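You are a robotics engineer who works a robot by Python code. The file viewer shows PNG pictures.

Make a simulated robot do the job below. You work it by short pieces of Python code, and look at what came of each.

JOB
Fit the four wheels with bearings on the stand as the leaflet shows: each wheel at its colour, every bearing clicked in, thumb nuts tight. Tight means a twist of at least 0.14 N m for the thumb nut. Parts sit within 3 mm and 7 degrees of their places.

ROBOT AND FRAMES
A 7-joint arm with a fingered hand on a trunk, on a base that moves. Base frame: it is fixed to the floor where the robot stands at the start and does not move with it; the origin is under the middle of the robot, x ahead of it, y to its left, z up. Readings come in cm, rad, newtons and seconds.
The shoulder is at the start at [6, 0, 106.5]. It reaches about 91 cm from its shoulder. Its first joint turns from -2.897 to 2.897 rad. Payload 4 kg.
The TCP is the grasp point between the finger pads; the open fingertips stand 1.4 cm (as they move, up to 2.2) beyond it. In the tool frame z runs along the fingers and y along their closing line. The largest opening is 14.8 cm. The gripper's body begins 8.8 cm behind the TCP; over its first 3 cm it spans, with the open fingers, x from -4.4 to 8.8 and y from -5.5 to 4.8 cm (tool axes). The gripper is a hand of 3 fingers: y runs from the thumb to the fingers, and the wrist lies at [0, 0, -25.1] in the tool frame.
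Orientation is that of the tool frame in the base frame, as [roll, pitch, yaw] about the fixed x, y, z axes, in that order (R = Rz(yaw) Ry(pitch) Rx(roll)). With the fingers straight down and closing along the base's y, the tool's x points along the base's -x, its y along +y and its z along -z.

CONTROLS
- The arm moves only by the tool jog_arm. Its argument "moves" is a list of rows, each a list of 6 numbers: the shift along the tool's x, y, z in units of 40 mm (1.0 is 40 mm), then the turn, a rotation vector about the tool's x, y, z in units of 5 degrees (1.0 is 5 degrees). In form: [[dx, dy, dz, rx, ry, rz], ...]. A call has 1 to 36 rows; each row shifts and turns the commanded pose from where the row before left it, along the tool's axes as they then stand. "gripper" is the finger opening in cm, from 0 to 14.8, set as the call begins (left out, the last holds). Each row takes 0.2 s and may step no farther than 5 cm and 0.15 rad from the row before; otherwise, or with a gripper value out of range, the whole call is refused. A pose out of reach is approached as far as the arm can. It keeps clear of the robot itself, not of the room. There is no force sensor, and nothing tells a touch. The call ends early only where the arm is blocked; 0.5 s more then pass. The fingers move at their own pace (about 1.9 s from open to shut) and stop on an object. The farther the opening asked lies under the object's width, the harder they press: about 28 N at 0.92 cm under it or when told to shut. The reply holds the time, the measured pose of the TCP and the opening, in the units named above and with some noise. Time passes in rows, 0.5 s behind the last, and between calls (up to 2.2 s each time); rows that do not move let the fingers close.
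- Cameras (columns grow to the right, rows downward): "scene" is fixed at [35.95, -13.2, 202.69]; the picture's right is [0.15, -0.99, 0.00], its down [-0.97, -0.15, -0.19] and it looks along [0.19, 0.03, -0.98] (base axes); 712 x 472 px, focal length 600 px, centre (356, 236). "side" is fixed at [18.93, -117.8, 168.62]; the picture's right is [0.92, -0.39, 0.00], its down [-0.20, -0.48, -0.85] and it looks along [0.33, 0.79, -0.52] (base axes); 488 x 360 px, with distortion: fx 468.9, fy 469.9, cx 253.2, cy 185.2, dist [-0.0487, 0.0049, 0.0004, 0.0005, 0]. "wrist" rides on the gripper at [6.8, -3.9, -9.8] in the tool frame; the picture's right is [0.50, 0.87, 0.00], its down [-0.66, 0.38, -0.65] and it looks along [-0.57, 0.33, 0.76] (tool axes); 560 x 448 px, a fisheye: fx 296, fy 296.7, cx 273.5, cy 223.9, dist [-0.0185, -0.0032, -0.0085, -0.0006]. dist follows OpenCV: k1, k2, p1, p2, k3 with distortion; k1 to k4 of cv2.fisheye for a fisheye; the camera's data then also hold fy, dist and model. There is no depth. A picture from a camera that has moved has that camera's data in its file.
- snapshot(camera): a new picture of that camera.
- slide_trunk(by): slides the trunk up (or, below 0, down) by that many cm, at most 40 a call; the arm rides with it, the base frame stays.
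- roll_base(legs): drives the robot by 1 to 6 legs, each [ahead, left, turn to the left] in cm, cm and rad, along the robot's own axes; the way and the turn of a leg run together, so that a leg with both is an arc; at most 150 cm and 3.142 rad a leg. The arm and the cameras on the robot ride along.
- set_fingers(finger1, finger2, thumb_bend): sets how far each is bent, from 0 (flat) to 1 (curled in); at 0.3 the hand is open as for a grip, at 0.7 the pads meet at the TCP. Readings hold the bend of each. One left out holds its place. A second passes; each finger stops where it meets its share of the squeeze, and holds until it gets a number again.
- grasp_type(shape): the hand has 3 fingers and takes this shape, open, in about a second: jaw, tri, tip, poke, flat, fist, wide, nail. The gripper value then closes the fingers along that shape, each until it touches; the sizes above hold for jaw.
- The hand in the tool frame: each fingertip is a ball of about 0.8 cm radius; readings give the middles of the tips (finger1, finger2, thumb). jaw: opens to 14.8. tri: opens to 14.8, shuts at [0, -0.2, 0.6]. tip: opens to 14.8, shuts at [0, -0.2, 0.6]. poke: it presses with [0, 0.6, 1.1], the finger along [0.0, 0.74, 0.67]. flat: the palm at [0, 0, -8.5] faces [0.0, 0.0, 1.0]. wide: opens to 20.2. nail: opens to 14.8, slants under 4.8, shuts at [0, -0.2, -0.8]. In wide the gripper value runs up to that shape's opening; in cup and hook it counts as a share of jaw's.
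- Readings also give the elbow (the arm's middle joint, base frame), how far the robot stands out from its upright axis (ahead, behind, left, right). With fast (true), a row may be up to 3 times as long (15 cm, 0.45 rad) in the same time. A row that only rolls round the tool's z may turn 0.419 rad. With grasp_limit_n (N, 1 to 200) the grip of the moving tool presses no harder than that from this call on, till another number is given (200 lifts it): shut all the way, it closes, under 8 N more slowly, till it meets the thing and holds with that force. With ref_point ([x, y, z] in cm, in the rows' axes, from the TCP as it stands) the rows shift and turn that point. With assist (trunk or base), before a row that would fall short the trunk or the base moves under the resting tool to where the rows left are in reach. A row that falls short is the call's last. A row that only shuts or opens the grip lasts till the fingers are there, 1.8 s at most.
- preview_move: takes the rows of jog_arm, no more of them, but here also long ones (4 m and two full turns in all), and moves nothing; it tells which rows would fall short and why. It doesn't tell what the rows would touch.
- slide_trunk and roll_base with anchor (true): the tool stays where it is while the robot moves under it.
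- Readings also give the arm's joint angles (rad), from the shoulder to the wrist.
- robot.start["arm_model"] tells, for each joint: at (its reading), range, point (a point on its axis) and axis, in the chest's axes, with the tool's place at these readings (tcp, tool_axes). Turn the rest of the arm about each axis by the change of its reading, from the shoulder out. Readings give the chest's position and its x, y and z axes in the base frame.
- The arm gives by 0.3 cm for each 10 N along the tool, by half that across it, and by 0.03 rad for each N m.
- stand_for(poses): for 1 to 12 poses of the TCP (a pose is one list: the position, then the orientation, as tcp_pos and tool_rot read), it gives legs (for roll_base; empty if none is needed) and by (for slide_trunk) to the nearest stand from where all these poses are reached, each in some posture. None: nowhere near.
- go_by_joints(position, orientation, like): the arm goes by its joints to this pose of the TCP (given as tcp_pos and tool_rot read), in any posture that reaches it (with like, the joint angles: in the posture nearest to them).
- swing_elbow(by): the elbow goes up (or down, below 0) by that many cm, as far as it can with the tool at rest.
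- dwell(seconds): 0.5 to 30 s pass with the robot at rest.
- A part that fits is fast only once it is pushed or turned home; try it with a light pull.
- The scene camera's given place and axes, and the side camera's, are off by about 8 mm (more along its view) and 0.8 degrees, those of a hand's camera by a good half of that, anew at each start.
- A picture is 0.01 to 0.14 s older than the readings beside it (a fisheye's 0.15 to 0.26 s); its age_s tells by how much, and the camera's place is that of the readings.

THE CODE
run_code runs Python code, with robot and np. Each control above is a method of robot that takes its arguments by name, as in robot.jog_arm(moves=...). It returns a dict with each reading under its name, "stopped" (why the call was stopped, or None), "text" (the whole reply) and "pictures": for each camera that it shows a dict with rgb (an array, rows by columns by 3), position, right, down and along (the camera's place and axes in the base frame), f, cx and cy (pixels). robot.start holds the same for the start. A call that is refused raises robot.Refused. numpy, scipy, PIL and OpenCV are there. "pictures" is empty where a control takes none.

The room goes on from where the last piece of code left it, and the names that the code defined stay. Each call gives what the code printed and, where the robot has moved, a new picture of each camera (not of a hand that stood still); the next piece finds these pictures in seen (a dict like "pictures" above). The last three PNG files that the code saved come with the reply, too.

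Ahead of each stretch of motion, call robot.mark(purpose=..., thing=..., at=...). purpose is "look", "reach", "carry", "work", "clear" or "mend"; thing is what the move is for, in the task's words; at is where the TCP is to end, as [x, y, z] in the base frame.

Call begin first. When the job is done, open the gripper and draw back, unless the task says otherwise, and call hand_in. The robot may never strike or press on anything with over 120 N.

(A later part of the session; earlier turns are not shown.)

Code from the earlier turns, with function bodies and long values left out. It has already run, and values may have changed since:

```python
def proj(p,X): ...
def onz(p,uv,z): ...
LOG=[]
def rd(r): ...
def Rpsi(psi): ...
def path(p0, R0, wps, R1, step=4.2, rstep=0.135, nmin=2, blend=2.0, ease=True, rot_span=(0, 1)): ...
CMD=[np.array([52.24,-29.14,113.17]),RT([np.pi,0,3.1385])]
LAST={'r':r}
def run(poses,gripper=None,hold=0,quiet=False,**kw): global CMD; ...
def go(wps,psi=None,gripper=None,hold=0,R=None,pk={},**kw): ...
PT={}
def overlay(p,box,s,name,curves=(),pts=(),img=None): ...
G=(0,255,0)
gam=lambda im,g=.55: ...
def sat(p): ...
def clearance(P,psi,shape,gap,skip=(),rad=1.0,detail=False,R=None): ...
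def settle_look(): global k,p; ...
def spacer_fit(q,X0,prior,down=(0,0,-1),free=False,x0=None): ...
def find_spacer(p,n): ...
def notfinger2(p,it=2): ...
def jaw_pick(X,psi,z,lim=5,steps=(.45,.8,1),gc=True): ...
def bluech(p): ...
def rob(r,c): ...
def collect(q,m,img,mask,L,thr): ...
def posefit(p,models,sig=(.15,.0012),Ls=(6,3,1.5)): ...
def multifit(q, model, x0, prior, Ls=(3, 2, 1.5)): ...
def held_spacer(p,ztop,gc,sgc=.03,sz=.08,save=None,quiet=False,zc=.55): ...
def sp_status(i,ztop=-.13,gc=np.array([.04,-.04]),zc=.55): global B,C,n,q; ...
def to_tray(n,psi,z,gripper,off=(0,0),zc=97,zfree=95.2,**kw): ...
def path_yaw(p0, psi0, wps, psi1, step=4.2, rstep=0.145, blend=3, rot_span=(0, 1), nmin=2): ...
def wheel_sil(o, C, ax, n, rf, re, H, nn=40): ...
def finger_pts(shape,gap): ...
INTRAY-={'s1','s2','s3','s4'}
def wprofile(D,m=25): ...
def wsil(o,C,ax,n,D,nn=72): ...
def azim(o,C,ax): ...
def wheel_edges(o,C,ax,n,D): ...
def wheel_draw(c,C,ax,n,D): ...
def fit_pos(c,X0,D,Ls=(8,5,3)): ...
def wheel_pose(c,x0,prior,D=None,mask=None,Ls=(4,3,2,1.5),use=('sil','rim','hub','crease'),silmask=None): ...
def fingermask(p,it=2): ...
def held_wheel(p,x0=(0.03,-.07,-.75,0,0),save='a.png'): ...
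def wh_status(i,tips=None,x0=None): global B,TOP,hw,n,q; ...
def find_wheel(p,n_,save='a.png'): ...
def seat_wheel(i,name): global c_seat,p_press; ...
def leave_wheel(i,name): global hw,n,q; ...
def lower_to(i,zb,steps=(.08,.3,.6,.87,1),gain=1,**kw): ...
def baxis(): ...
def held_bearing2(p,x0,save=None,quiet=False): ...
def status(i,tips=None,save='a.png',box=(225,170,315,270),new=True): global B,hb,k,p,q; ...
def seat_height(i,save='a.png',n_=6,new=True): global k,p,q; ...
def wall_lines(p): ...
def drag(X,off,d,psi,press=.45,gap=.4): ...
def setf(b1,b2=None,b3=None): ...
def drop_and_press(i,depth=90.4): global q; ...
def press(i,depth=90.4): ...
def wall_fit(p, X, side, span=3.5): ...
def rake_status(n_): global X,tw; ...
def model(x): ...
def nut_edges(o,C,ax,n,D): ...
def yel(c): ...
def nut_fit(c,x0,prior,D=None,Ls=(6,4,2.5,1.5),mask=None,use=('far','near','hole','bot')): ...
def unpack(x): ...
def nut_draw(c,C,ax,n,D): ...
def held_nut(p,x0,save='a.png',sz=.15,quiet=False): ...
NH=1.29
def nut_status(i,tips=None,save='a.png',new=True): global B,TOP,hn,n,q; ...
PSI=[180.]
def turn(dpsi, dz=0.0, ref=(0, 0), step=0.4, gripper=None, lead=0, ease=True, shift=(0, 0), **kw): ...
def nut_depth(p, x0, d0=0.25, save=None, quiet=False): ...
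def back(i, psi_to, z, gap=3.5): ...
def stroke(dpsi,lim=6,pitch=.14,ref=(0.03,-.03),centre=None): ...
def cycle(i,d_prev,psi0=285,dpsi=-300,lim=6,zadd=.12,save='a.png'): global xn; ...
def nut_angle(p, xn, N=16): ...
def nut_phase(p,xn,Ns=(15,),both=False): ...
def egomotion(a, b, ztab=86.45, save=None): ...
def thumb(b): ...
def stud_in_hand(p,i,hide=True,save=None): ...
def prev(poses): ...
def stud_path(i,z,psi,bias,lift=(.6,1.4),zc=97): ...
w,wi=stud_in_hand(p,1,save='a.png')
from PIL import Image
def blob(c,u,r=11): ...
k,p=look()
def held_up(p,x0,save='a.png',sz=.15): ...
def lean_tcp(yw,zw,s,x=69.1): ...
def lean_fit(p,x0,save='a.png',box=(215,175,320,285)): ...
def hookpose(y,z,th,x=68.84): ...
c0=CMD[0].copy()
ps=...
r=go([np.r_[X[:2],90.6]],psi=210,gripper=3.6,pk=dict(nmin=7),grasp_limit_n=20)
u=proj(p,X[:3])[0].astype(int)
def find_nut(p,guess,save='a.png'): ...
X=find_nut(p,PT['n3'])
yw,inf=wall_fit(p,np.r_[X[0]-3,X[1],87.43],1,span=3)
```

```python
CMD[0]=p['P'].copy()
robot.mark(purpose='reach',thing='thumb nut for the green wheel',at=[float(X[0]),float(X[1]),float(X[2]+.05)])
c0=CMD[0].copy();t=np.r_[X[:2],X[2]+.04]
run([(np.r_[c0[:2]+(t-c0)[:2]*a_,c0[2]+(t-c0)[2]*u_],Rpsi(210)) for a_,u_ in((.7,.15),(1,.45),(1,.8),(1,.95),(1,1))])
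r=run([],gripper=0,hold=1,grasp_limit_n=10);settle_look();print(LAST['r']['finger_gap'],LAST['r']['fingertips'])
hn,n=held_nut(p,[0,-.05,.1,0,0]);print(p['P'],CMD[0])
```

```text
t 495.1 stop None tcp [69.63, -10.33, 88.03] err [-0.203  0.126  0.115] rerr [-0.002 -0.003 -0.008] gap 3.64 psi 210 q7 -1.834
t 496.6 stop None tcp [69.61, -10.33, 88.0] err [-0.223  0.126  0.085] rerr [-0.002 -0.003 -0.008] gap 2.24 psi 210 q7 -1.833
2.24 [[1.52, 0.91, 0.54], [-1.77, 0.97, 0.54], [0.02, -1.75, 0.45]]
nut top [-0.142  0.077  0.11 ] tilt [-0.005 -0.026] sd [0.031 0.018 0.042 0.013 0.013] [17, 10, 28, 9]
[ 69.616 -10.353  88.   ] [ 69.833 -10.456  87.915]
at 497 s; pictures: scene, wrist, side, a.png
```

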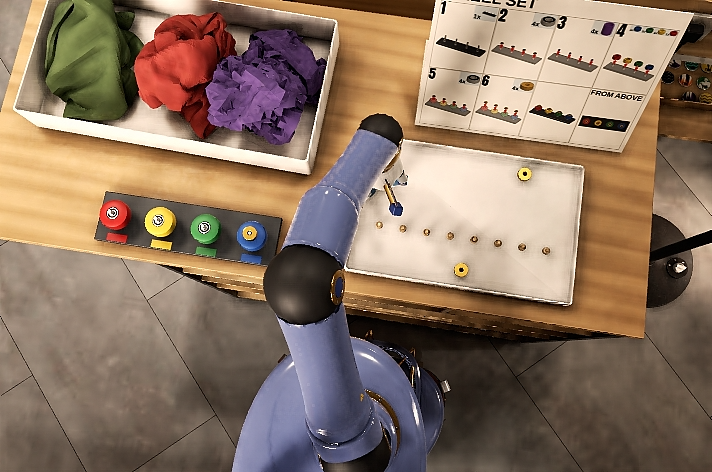

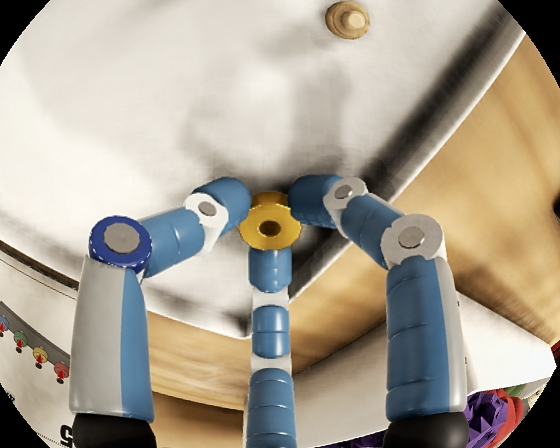

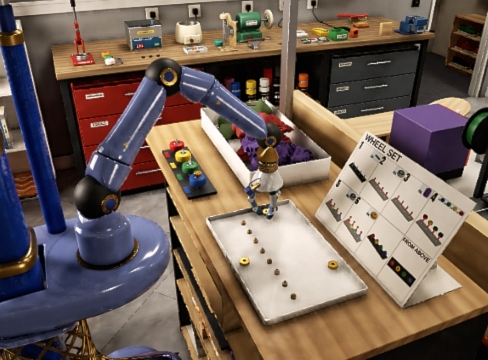

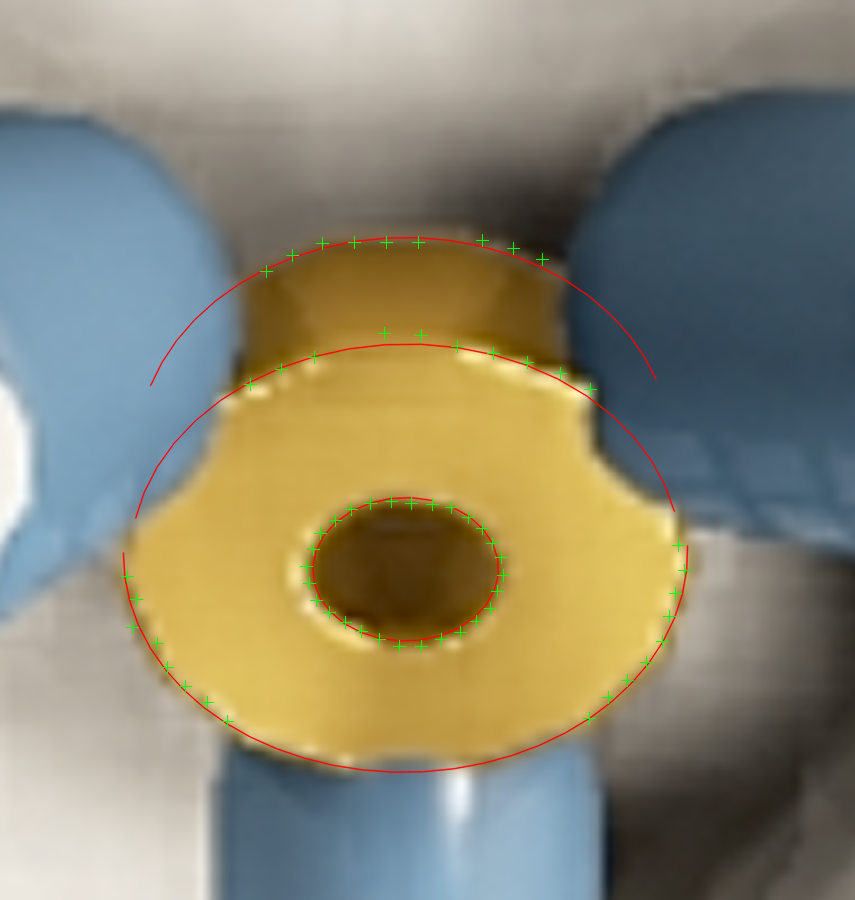

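```python
CMD[0]=p['P']+np.array([.05,-.03,-.04])
off=Rpsi(330)@np.r_[hn[:2],0];S1=np.array([54.9,20.46])-off[:2];c0=CMD[0].copy()
ps=[(c0+[0,0,z_],CMD[1]) for z_ in(.5,1.3)];s=ps[-1][0]
ps+=path(s,CMD[1],[np.r_[s[:2]+[-1,0],94.5],np.r_[60.5,-1,97],np.r_[S1+[1,-6],97.5],np.r_[S1,97],np.r_[S1,95.5]],Rpsi(330),blend=4,rot_span=(.1,.92))
print(len(ps),prev(ps)[:60])
robot.mark(purpose='carry',thing='thumb nut for the green wheel',at=[54.7,20.46,93.9])
r=run(ps);PSI[0]=330.;INTRAY.discard('n3')
def nut_over(i,hide=True):
    global hn,n,w,wi
    settle_look();hn,n=held_nut(p,hn,save='b.png')
    w,wi=stud_in_hand(p,i,hide=hide,save='a.png');bt=p['R']@(hn[:3]+NH*n);tp=p['R']@hn[:3]
    print('P',p['P'],'wheel',w+p['P'],wi['n'],'axis',p['R']@n)
    print('nut bottom - stud tip',bt-w-[0,0,1.55],'nut top - axis',(tp-w)[:2]);return bt-w-[0,0,1.55],tp-w-[0,0,1.55]
ob,ot=nut_over(1)
```

```text
23 every row is in reach
fingertips at the last pose, as now be
t 502.2 stop None tcp [55.32, 20.5, 95.59] err [0.283 0.124 0.09 ] rerr [ 0.003  0.003 -0.001] gap 2.24 psi 330 q7 -2.909
nut top [-0.052  0.002 -0.054] tilt [-0.003  0.028] sd [0.029 0.016 0.039 0.012 0.011] [20, 9, 24, 10]
P [55.321 20.425 95.485] wheel [54.921 20.587 91.86 ] [28, 20] axis [ 0.008 -0.023 -1.   ]
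nut bottom - stud tip [ 0.383 -0.148  0.84 ] nut top - axis [ 0.373 -0.119]
at 503 s; pictures: scene, wrist, side, b.png, a.png
```

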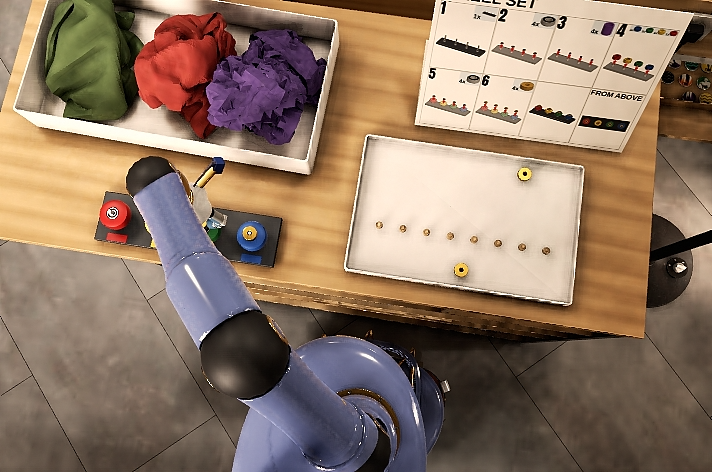

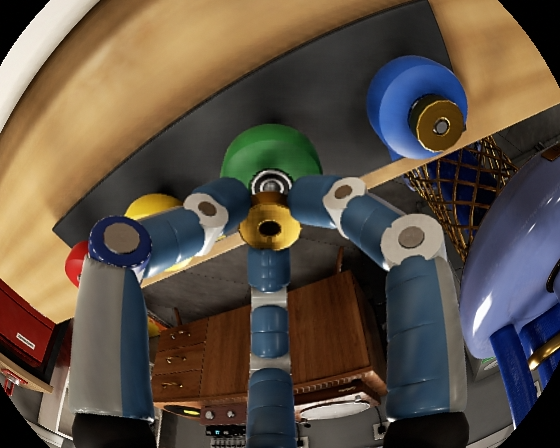

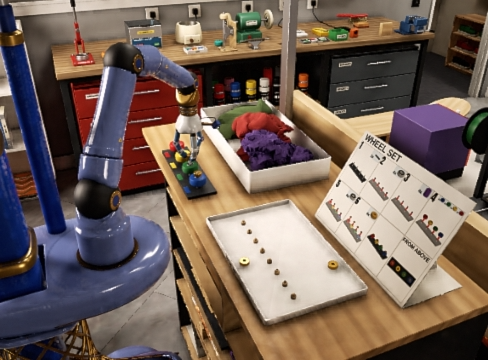

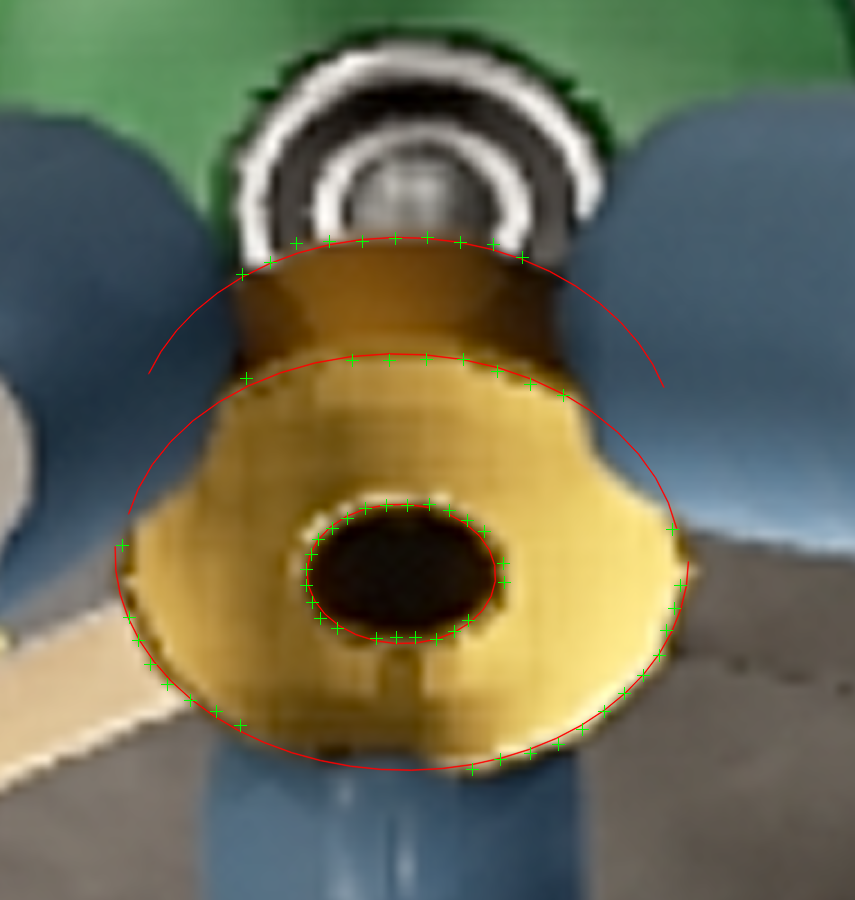

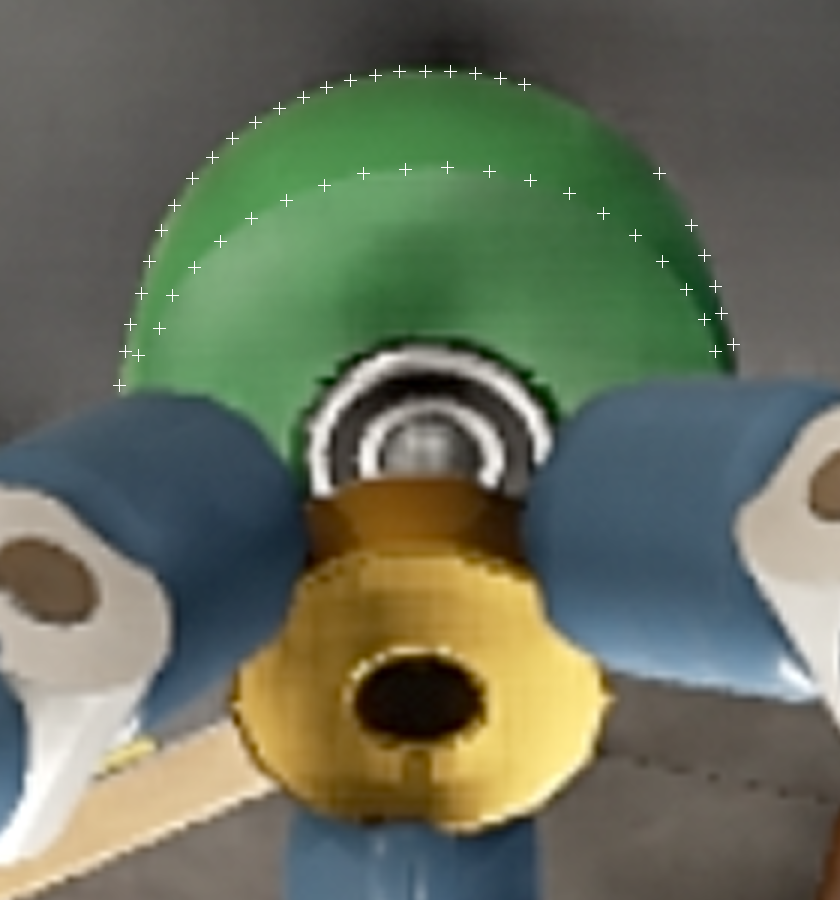

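```python
c0=CMD[0].copy();d=np.array([-.35,.135,-.58])
r=run([(c0+d*[a_,a_,u_],CMD[1]) for a_,u_ in((.75,.25),(1,.7),(1,1))])
ob,ot=nut_over(1)
```

```text
t 503.6 stop None tcp [54.86, 20.42, 94.86] err [ 0.173 -0.091 -0.06 ] rerr [ 0.004  0.004 -0.003] gap 2.23 psi 330 q7 -2.901
nut top [ 0.029 -0.029 -0.129] tilt [0.028 0.05 ] sd [0.032 0.018 0.043 0.011 0.012] [17, 9, 28, 9]
P [54.844 20.491 94.849] wheel [54.933 20.554 91.87 ] [25, 17] axis [ 0.046 -0.026 -0.999]
nut bottom - stud tip [ 0.01  -0.108  0.269] nut top - axis [-0.049 -0.074]
at 504 s; pictures: scene, wrist, side, b.png, a.png
```

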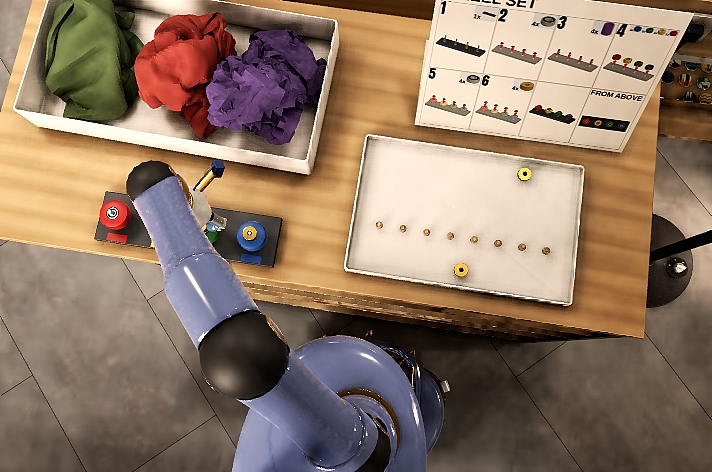

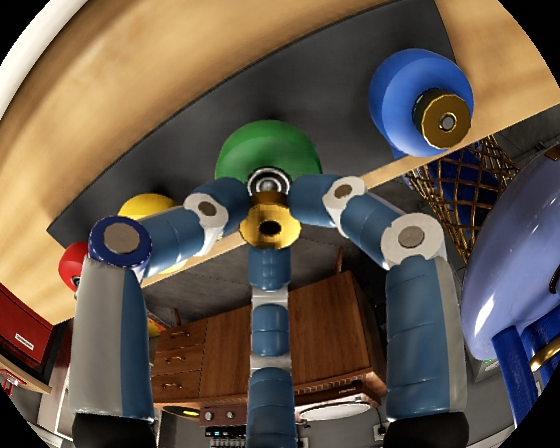

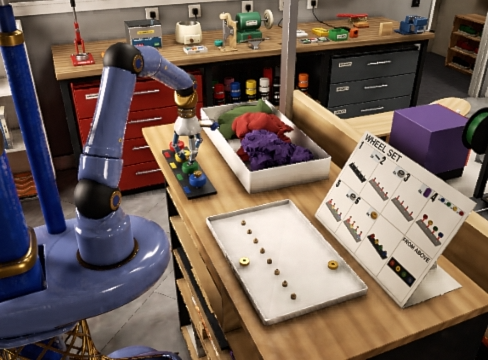

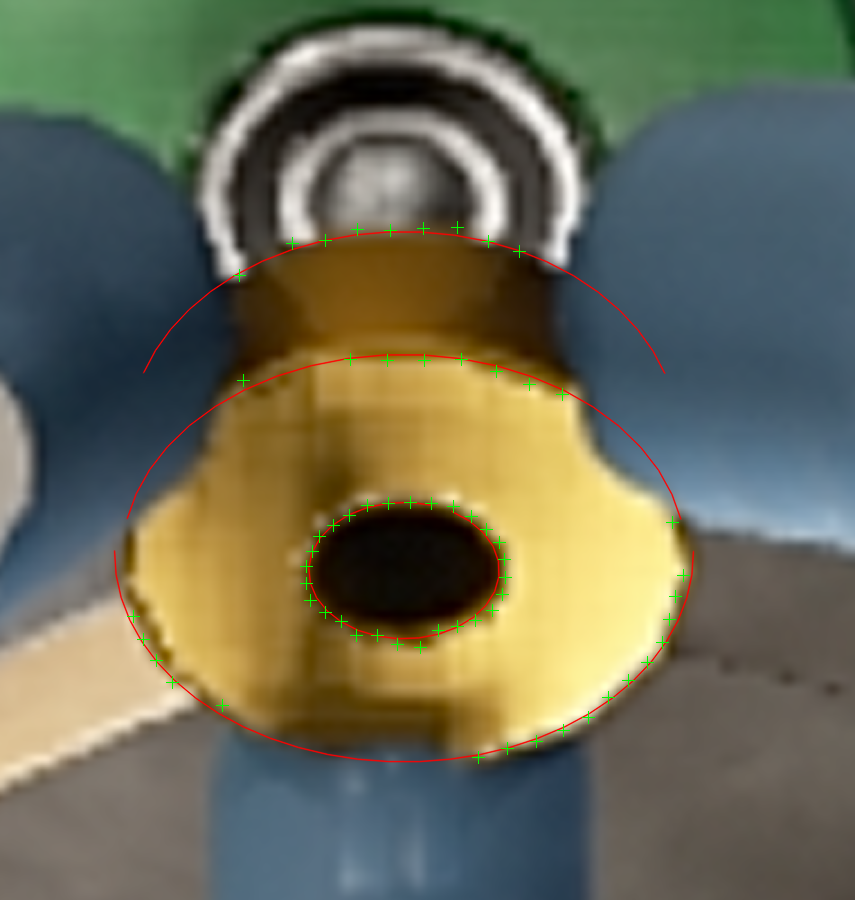

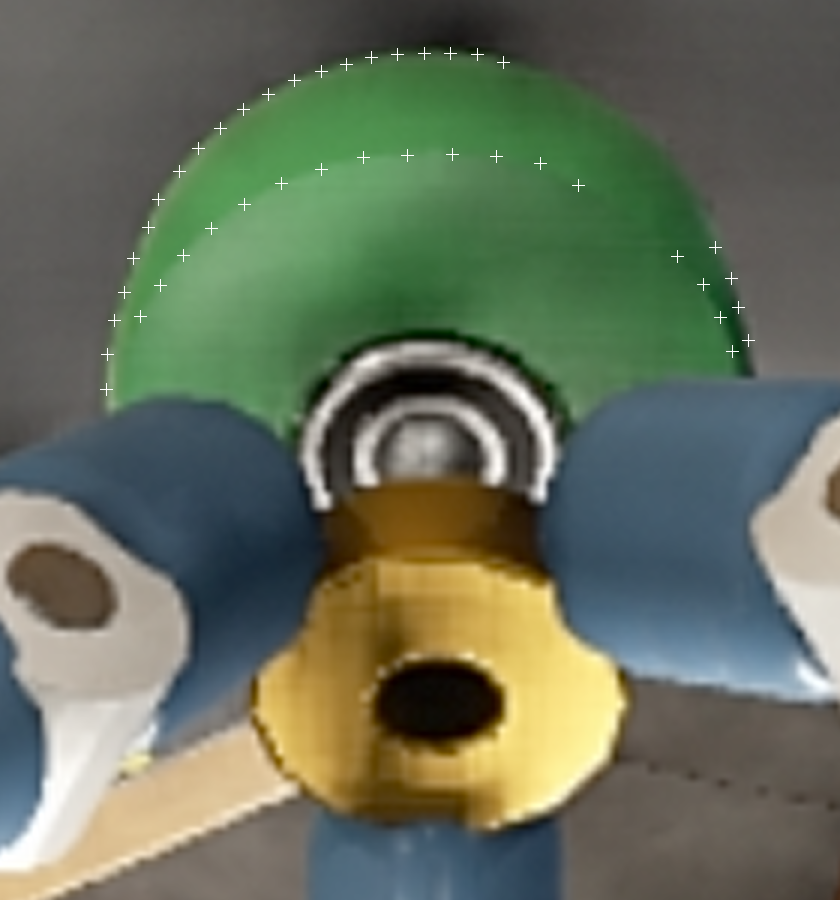

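```python
p_prev=p;c0=CMD[0].copy();d=np.array([.08,.06,-.6])
r=run([(c0+d*[a_,a_,u_],CMD[1]) for a_,u_ in((1,.1),(1,.4),(1,.7),(1,1))])
ob,ot=nut_over(1);print(LAST['r']['fingertips'])
Image.fromarray(np.hstack([overlay(c_,(225,165,320,265),6,None,img=gam(c_['rgbf'],.7)) for c_ in(p_prev,p)])).save('a.png')
```

```text
t 505.3 stop None tcp [54.98, 20.5, 94.33] err [ 0.213 -0.071  0.01 ] rerr [ 0.004  0.004 -0.003] gap 2.17 psi 330 q7 -2.901
nut top [ 0.039 -0.019 -0.136] tilt [0.022 0.053] sd [0.036 0.021 0.049 0.011 0.011] [17, 9, 28, 6]
P [54.98  20.532 94.363] wheel [54.887 20.494 91.891] [25, 17] axis [ 0.041 -0.032 -0.999]
nut bottom - stud tip [ 0.182 -0.028 -0.23 ] nut top - axis [0.129 0.013]
[[1.63, 0.92, 0.49], [-1.65, 1.03, 0.58], [0.02, -1.75, 0.45]]
at 506 s; pictures: scene, wrist, side, b.png, a.png
```

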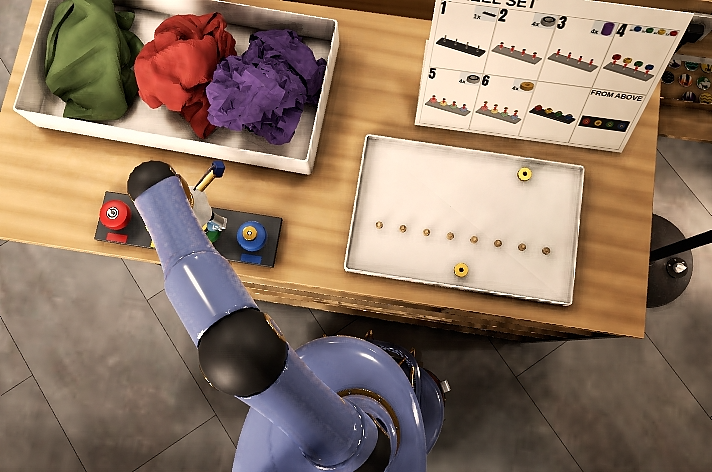

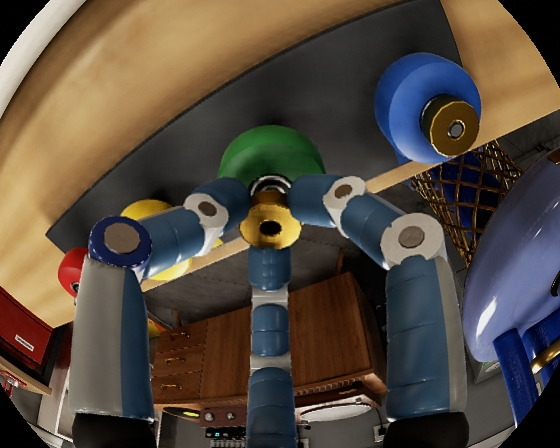

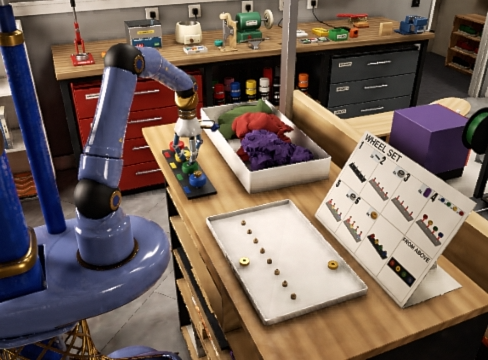

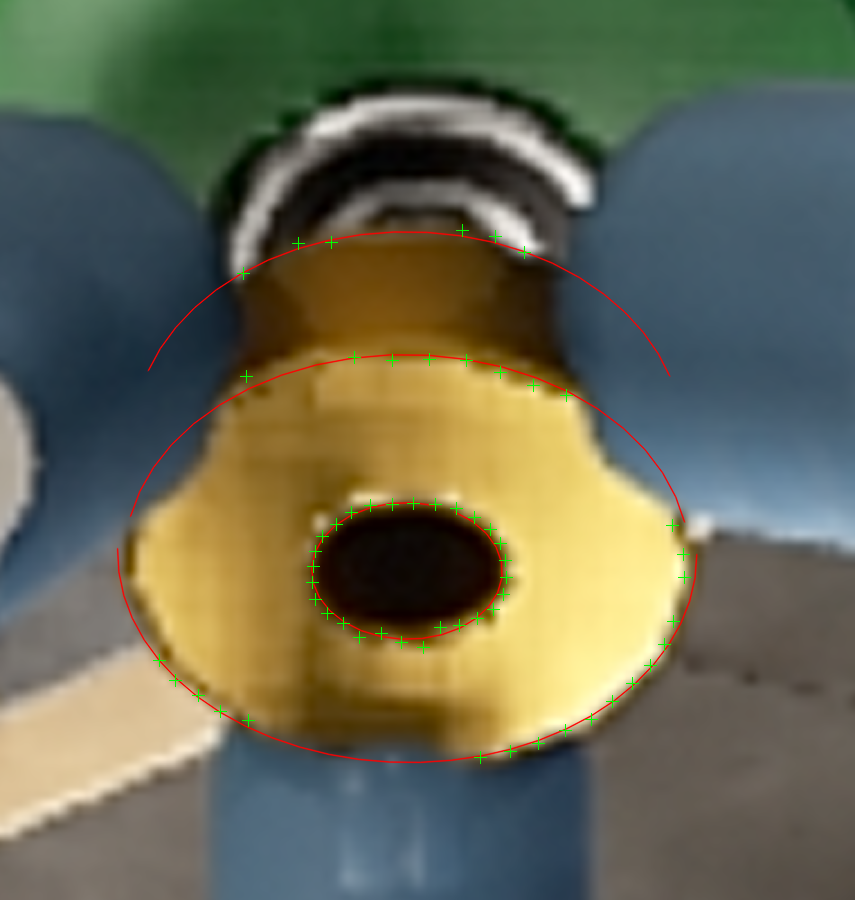

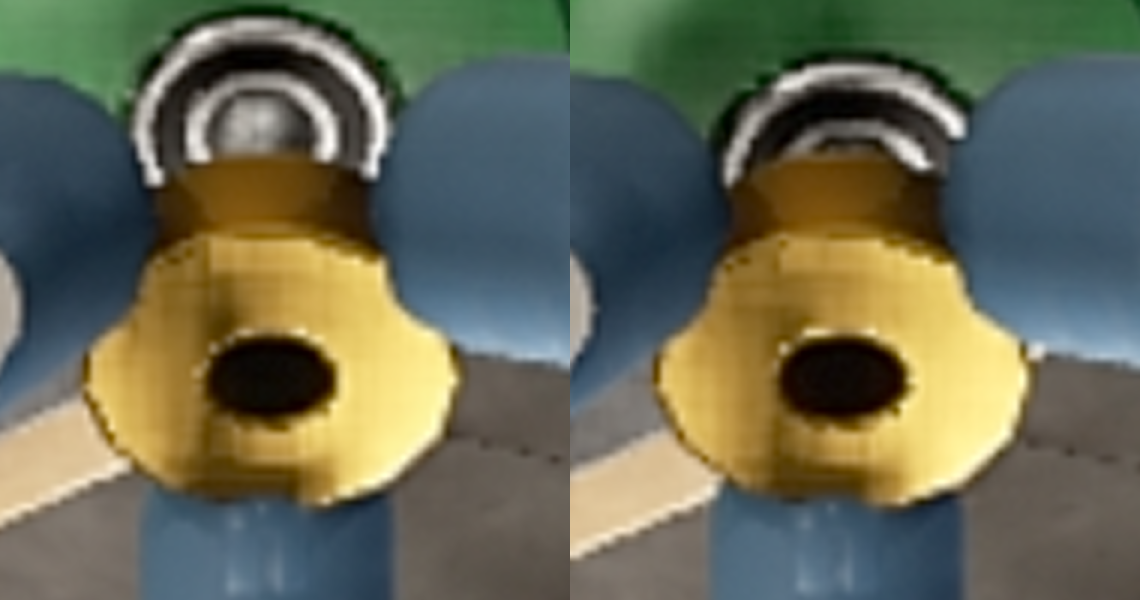

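```python
p_prev=p;c0=CMD[0].copy();d=np.array([-.07,-.01,-.76])
robot.mark(purpose='work',thing='thumb nut on the green wheel: screw it down',at=[54.7,20.46,93.5])
r=run([(c0+d*[a_,a_,u_],CMD[1]) for a_,u_ in((1,.25),(1,.55),(1,.8),(1,1))])
settle_look();xn,im=nut_depth(p,[-.03,0,-.05],.3,save='b.png');print(p['P'],LAST['r']['fingertips'])
w,wi=stud_in_hand(p,1);print('wheel rel',w,p['R'].T@w)
Image.fromarray(np.hstack([overlay(c_,(225,165,320,265),6,None,img=gam(c_['rgbf'],.7)) for c_ in(p_prev,p)])).save('a.png')
def prev_turn(dpsi):
    n_=int(np.ceil(abs(np.radians(dpsi))/.4));return robot.preview_move(moves=[[0,0,0,0,0,-dpsi/5/n_]]*n_)['text'][:260]
for d_ in(-345,-360,-375): print(d_,prev_turn(d_))
```

```text
t 506.7 stop None tcp [55.09, 20.59, 93.72] err [0.393 0.029 0.16 ] rerr [ 0.004  0.004 -0.003] gap 2.18 psi 330 q7 -2.899
nut [-0.114  0.152  0.208] tip under top 0.343 r 0.284 [19, 7, 28, 17] sd 0.018
[54.977 20.59  93.704] [[1.68, 0.77, 0.49], [-1.6, 0.85, 0.61], [0.02, -1.75, 0.45]]
wheel rel [-0.032 -0.035 -1.812] [0.024 0.043 1.812]
-345 every row is in reach
fingertips at the last pose, as now bent (base frame): [[55.6, 18.8, 93.1], [53.2, 21.0, 93.0], [56.1, 21.7, 93.1]]
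-360 every row is in reach
fingertips at the last pose, as now bent (base frame): [[55.1, 18.7, 93.1], [53.4, 21.5, 93.0], [56.4, 21.4, 93.1]]
-375 every row is in reach
fingertips at the last pose, as now bent (base frame): [[54.6, 18.7, 93.1], [53.7, 21.9, 93.0], [56.6, 21.0, 93.1]]
at 507 s; pictures: scene, wrist, side, b.png, a.png
```

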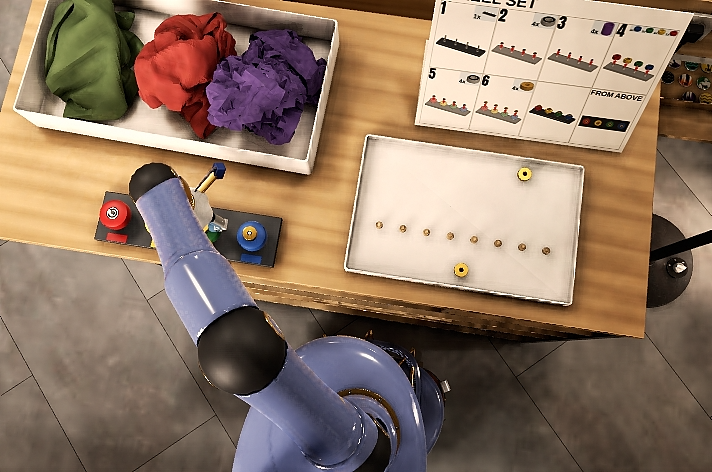

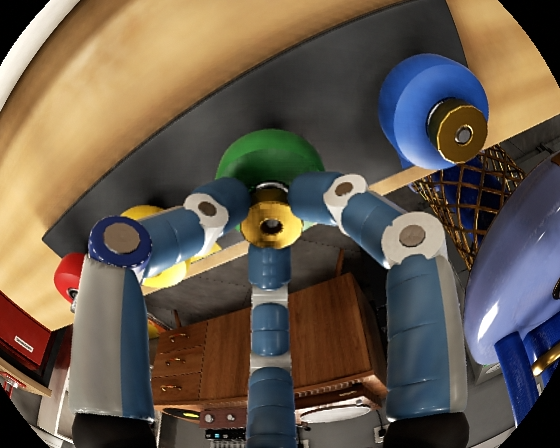

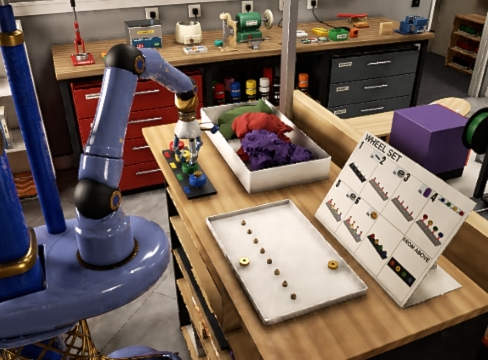

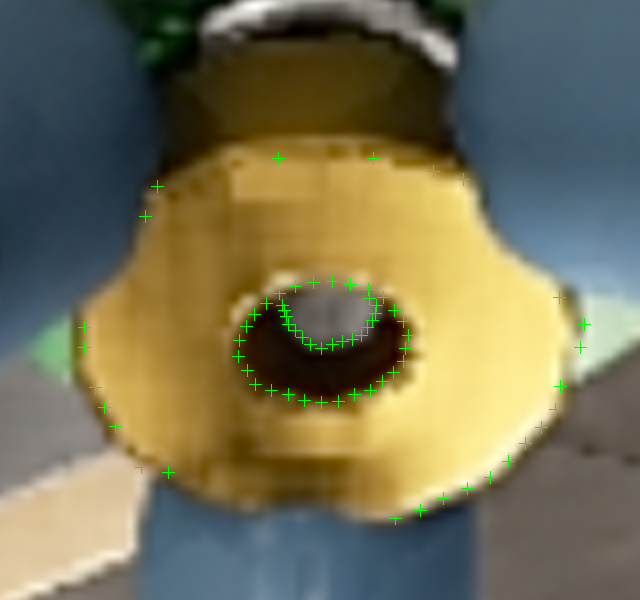

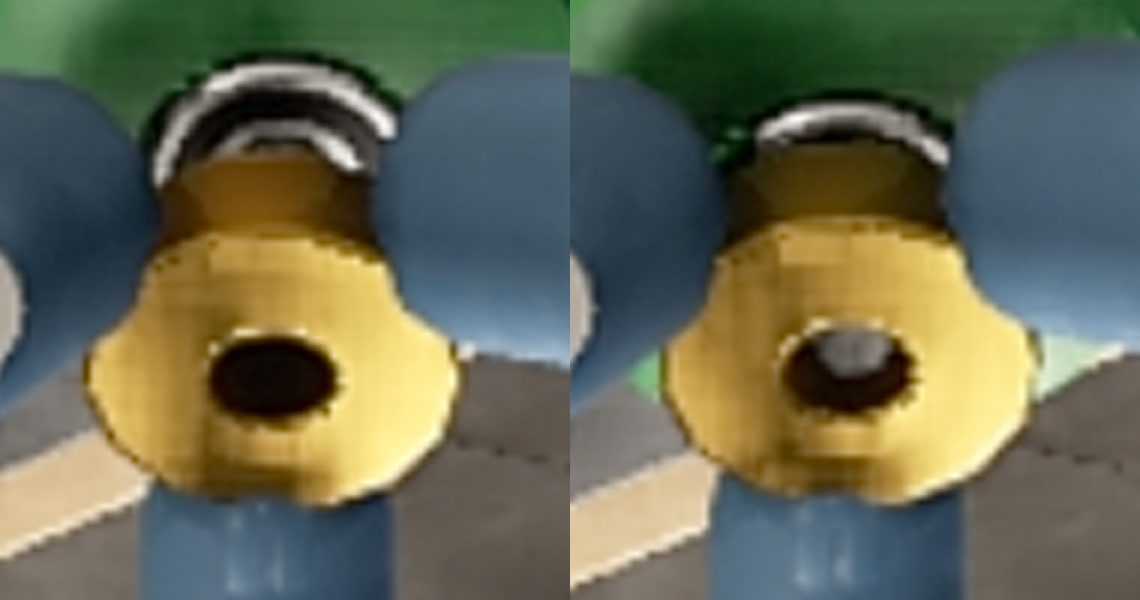

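```python
CMD[0]=np.array([55.0,20.53,93.58])
r=turn(-365,dz=-.125,ref=(.02,.04),shift=(-.1,-.03))
print(r['joint angles'],r['fingertips'])
settle_look();xn,im=nut_depth(p,[0,0,0],.18,save='a.png');print(p['P'])
w,wi=stud_in_hand(p,1);print('wheel rel',w,p['R'].T@w,wi['n'])
```

```text
t 511.0 stop None tcp [54.83, 20.59, 93.42] err [-0.073  0.092 -0.035] rerr [-0.001 -0.001 -0.01 ] gap 2.1 psi 325 q7 2.777
[-1.655, 1.016, -1.398, 1.7, 1.03, 1.356, 2.777] [[1.68, 0.77, 0.49], [-1.6, 0.85, 0.61], [-0.07, -1.74, 0.64]]
nut [ 0.101  0.062 -0.042] tip under top 0.188 r 0.300 [21, 9, 28, 20] sd 0.014
[54.877 20.644 93.414]
wheel rel [-0.004 -0.131 -1.537] [0.117 0.059 1.537] [24, 14]
at 511 s; pictures: scene, wrist, side, a.png
```

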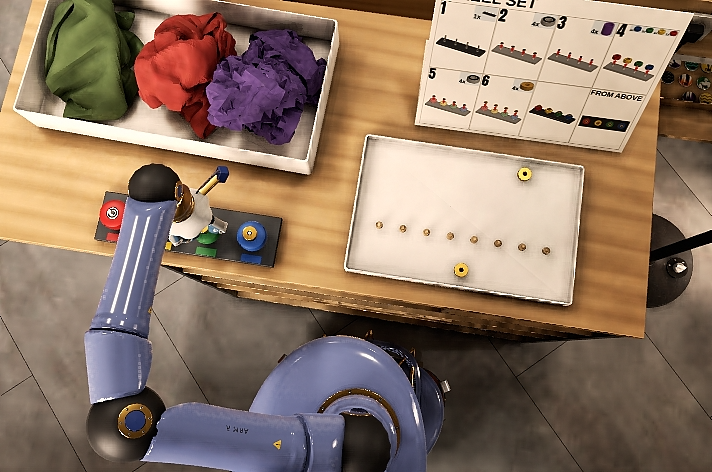

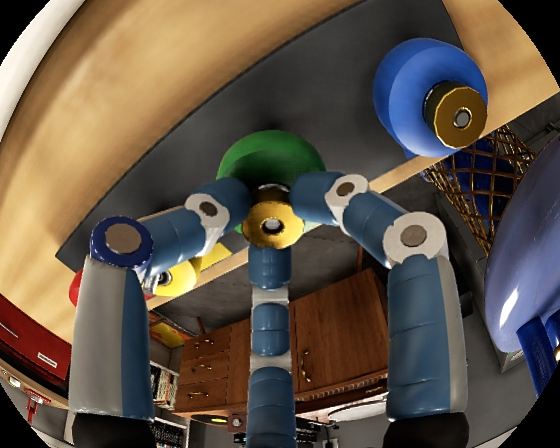

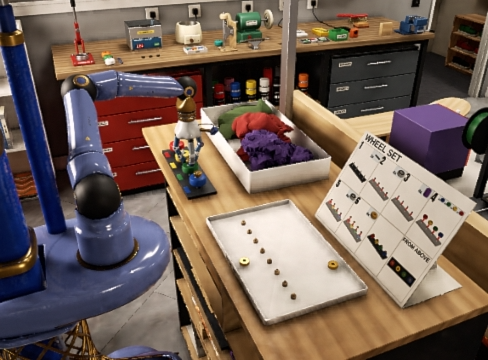

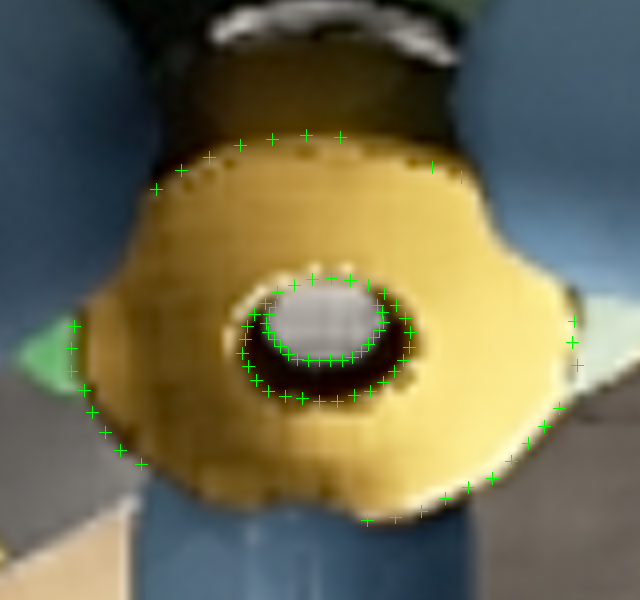

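```python
def back2(psi_to,dz,shift=(0,0),gap=3.5):
    return turn(psi_to-PSI[0],dz=dz,shift=shift,gripper=gap,lead=1,grasp_limit_n=20)
print(prev_turn(285-PSI[0]))
r=back2(285,dz=.14,shift=(0,-.04));print(r['joint angles'])
settle_look();xn,im=nut_depth(p,[.05,0,0],.18,save='a.png');print(p['P'])
w,wi=stud_in_hand(p,1);print('wheel rel',w,p['R'].T@w,wi['n'])
print(prev_turn(-320))
```

```text
every row is in reach
fingertips at the last pose, as now bent (base frame): [[53.5, 19.1, 92.9], [54.4, 22.3, 92.8], [56.5, 20.1, 92.9]]
t 516.0 stop None tcp [54.79, 20.64, 93.51] err [-0.113  0.182 -0.085] rerr [-0.002 -0.003  0.001] gap 3.55 psi 285 q7 -2.203
[-1.023, 0.504, -0.283, 1.702, 0.162, 0.956, -2.203]
nut [ 0.228 -0.126 -0.118] tip under top 0.189 r 0.294 [27, 21, 28, 20] sd 0.013
[54.797 20.664 93.506]
wheel rel [ 0.035 -0.228 -1.518] [ 0.213 -0.089  1.518] [15, 15]
every row is in reach
fingertips at the last pose, as now bent (base frame): [[54.7, 18.0, 93.0], [52.7, 22.0, 93.0], [57.1, 21.5, 93.0]]
at 517 s; pictures: scene, wrist, side, a.png
```

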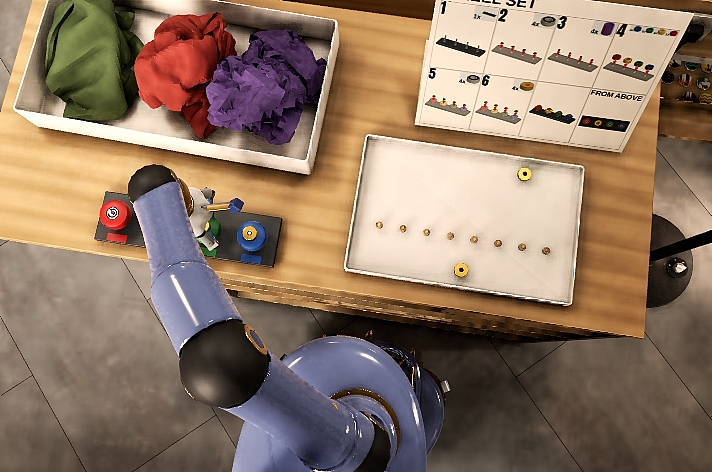

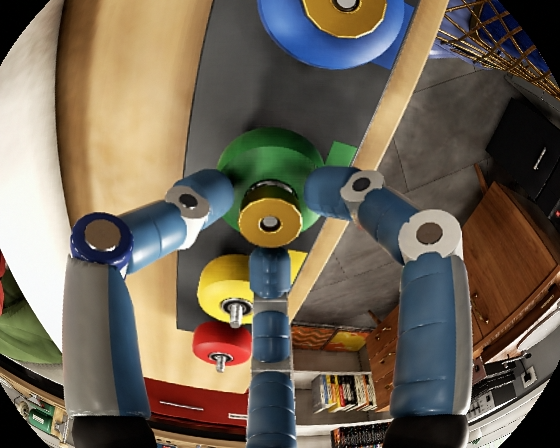

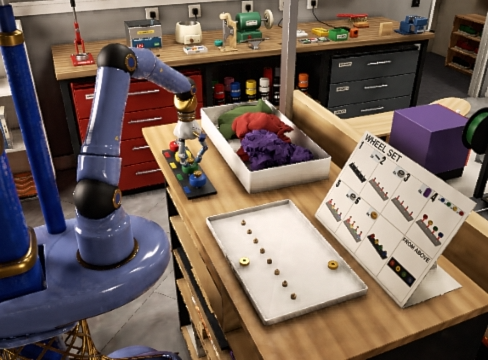

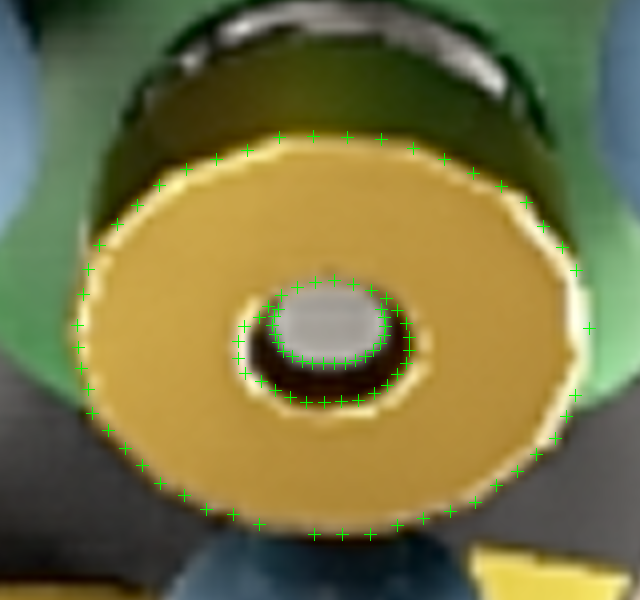

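```python
turn(40,dz=.12,shift=(.02,-.17),quiet=True)
run([],gripper=0,hold=1,grasp_limit_n=6)
r=turn(-360,dz=-.125,ref=(.03,0),shift=(0,.05))
print(r['joint angles'],r['fingertips'])
settle_look();xn,im=nut_depth(p,[.05,0,0],.06,save='a.png');print(p['P'])
w,wi=stud_in_hand(p,1);print('wheel rel',w,p['R'].T@w,wi['n'],PSI)
```

```text
t 518.6 stop None tcp [54.97, 20.42, 93.69] err [ 0.047  0.132 -0.025] rerr [-0.002 -0.002 -0.005] gap 2.19 psi 325 q7 -2.815
t 522.5 stop None tcp [54.92, 20.46, 93.49] err [-0.003  0.122 -0.1  ] rerr [ 0.004  0.004 -0.01 ] gap 2.16 psi 325 q7 2.766
[-1.655, 1.018, -1.403, 1.705, 1.037, 1.361, 2.766] [[1.68, 0.91, 0.56], [-1.69, 0.93, 0.62], [-0.06, -1.91, 0.56]]
nut [ 0.031 -0.064  0.042] tip under top 0.081 r 0.294 [19, 13, 20, 20] sd 0.013
[54.916 20.473 93.457]
wheel rel [ 0.083 -0.01  -1.495] [ 0.05  -0.074  1.495] [23, 14] [-35.0]
at 523 s; pictures: scene, wrist, side, a.png
```

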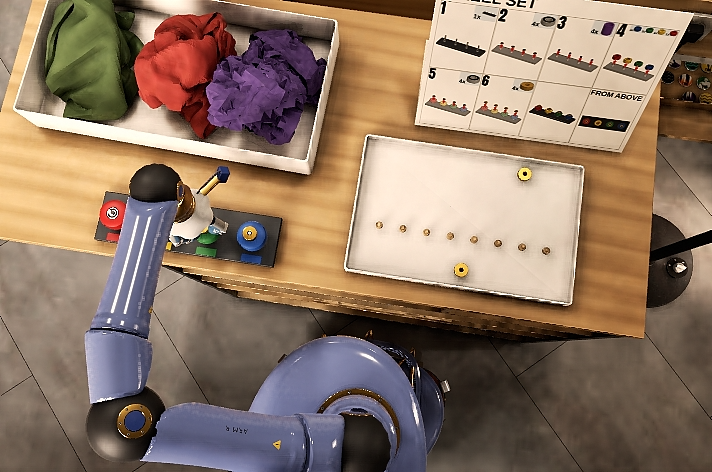

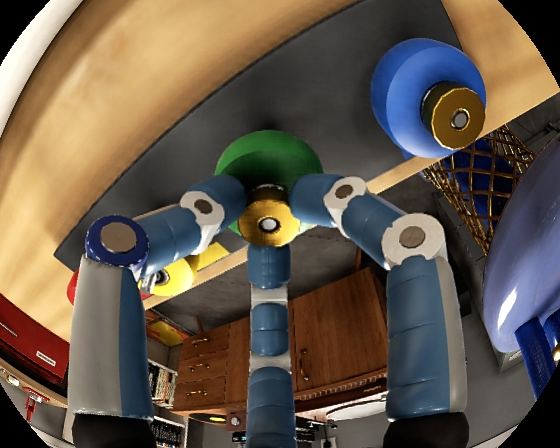

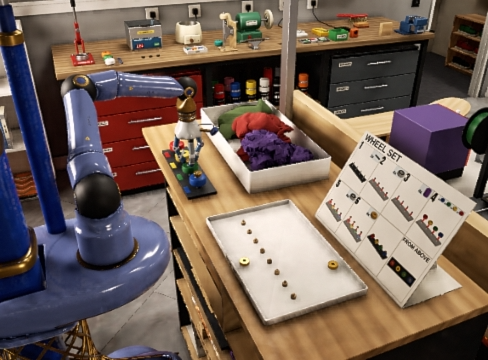

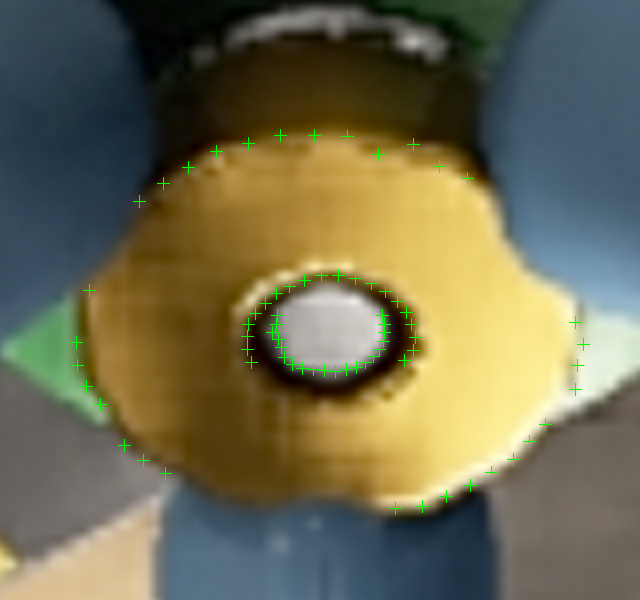

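```python
r=back2(325,dz=.04,shift=(0,0));print(r['joint angles'])
settle_look();xn,im=nut_depth(p,[.05,0,0],.06,save='a.png');print(p['P'])
w,wi=stud_in_hand(p,1);print('wheel rel',w,p['R'].T@w,wi['n'],PSI,nut_phase(p,xn,(14,),both=True))
```

```text
t 527.9 stop None tcp [54.79, 20.36, 93.45] err [-0.133  0.022 -0.18 ] rerr [-0.002 -0.004  0.003] gap 3.31 psi 325 q7 -2.831
[-0.895, 0.487, -0.117, 1.71, 0.063, 0.946, -2.831]
nut [-0.067 -0.096  0.107] tip under top 0.091 r 0.307 [24, 20, 20, 20] sd 0.013
[54.834 20.457 93.489]
wheel rel [ 0.127  0.049 -1.427] [ 0.006 -0.134  1.427] [20, 13] [325.0] [(14, 0.0043, 15.5)]
at 528 s; pictures: scene, wrist, side, a.png
```

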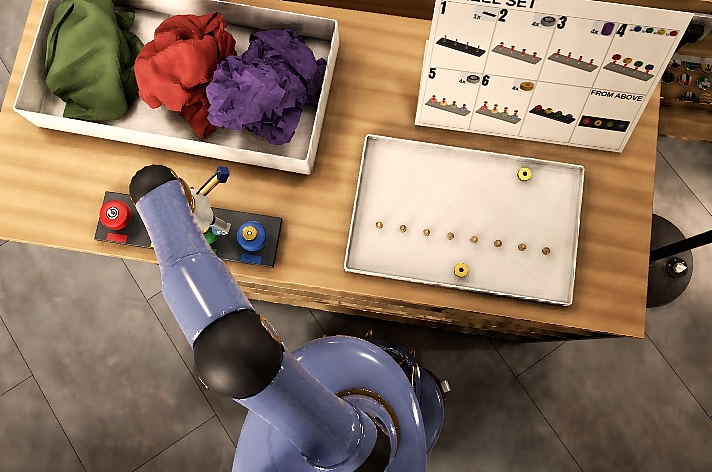

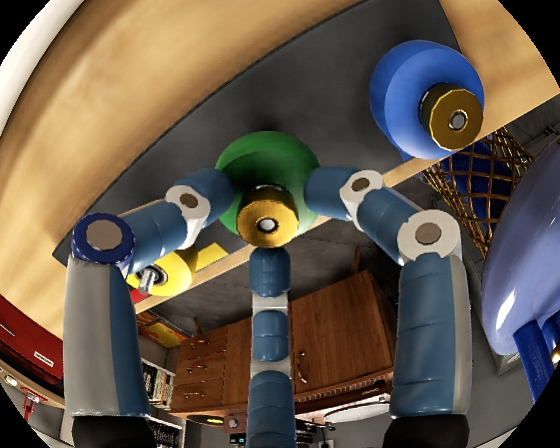

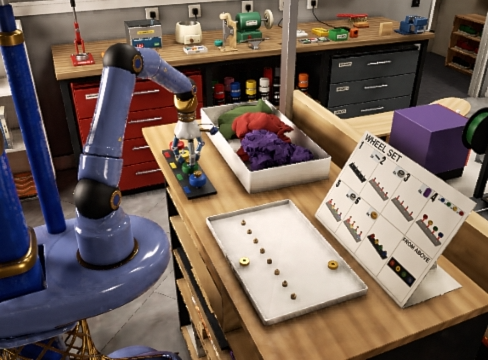

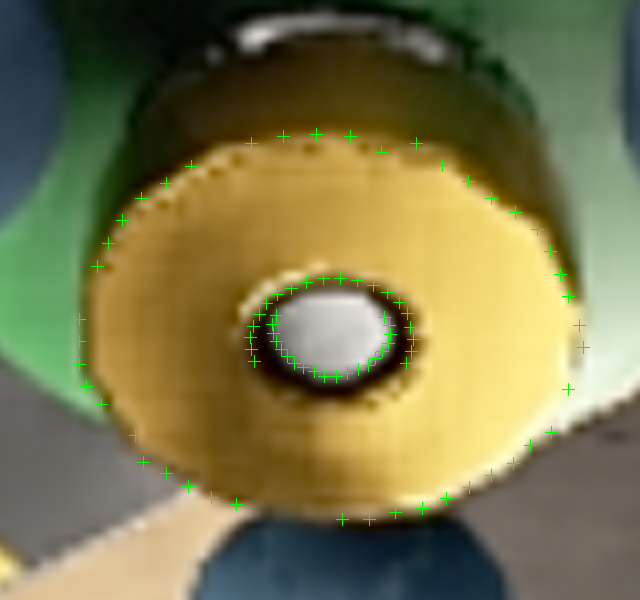

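```python
run([(CMD[0]+[.04,.04,0],CMD[1])],gripper=0,hold=1,grasp_limit_n=6)
r=turn(-360,dz=-.06,ref=(.0,-.03),shift=(0,0))
print(r['joint angles'],r['fingertips'])
settle_look();xn,im=nut_depth(p,[.03,-.05,.1],-.04,save='a.png');print(p['P'])
w,wi=stud_in_hand(p,1);print('wheel rel',w,p['R'].T@w,wi['n'],PSI)
```

```text
t 529.7 stop None tcp [54.89, 20.45, 93.5] err [-0.073  0.072 -0.13 ] rerr [-0.001 -0.003 -0.001] gap 1.83 psi 325 q7 -2.826
t 533.6 stop None tcp [54.84, 20.42, 93.47] err [-0.123  0.042 -0.1  ] rerr [ 0.004 -0.003 -0.004] gap 1.84 psi 325 q7 2.759
[-1.662, 1.019, -1.407, 1.712, 1.038, 1.353, 2.759] [[1.68, 0.52, 0.58], [-1.54, 1.2, 0.6], [-0.02, -1.81, 0.76]]
nut [-0.104  0.027  0.175] tip under top -0.019 r 0.292 [16, 10, 20, 20] sd 0.014
[54.928 20.414 93.437]
wheel rel [-0.005  0.035 -1.461] [-0.033 -0.004  1.461] [24, 13] [-35.0]
at 534 s; pictures: scene, wrist, side, a.png
```

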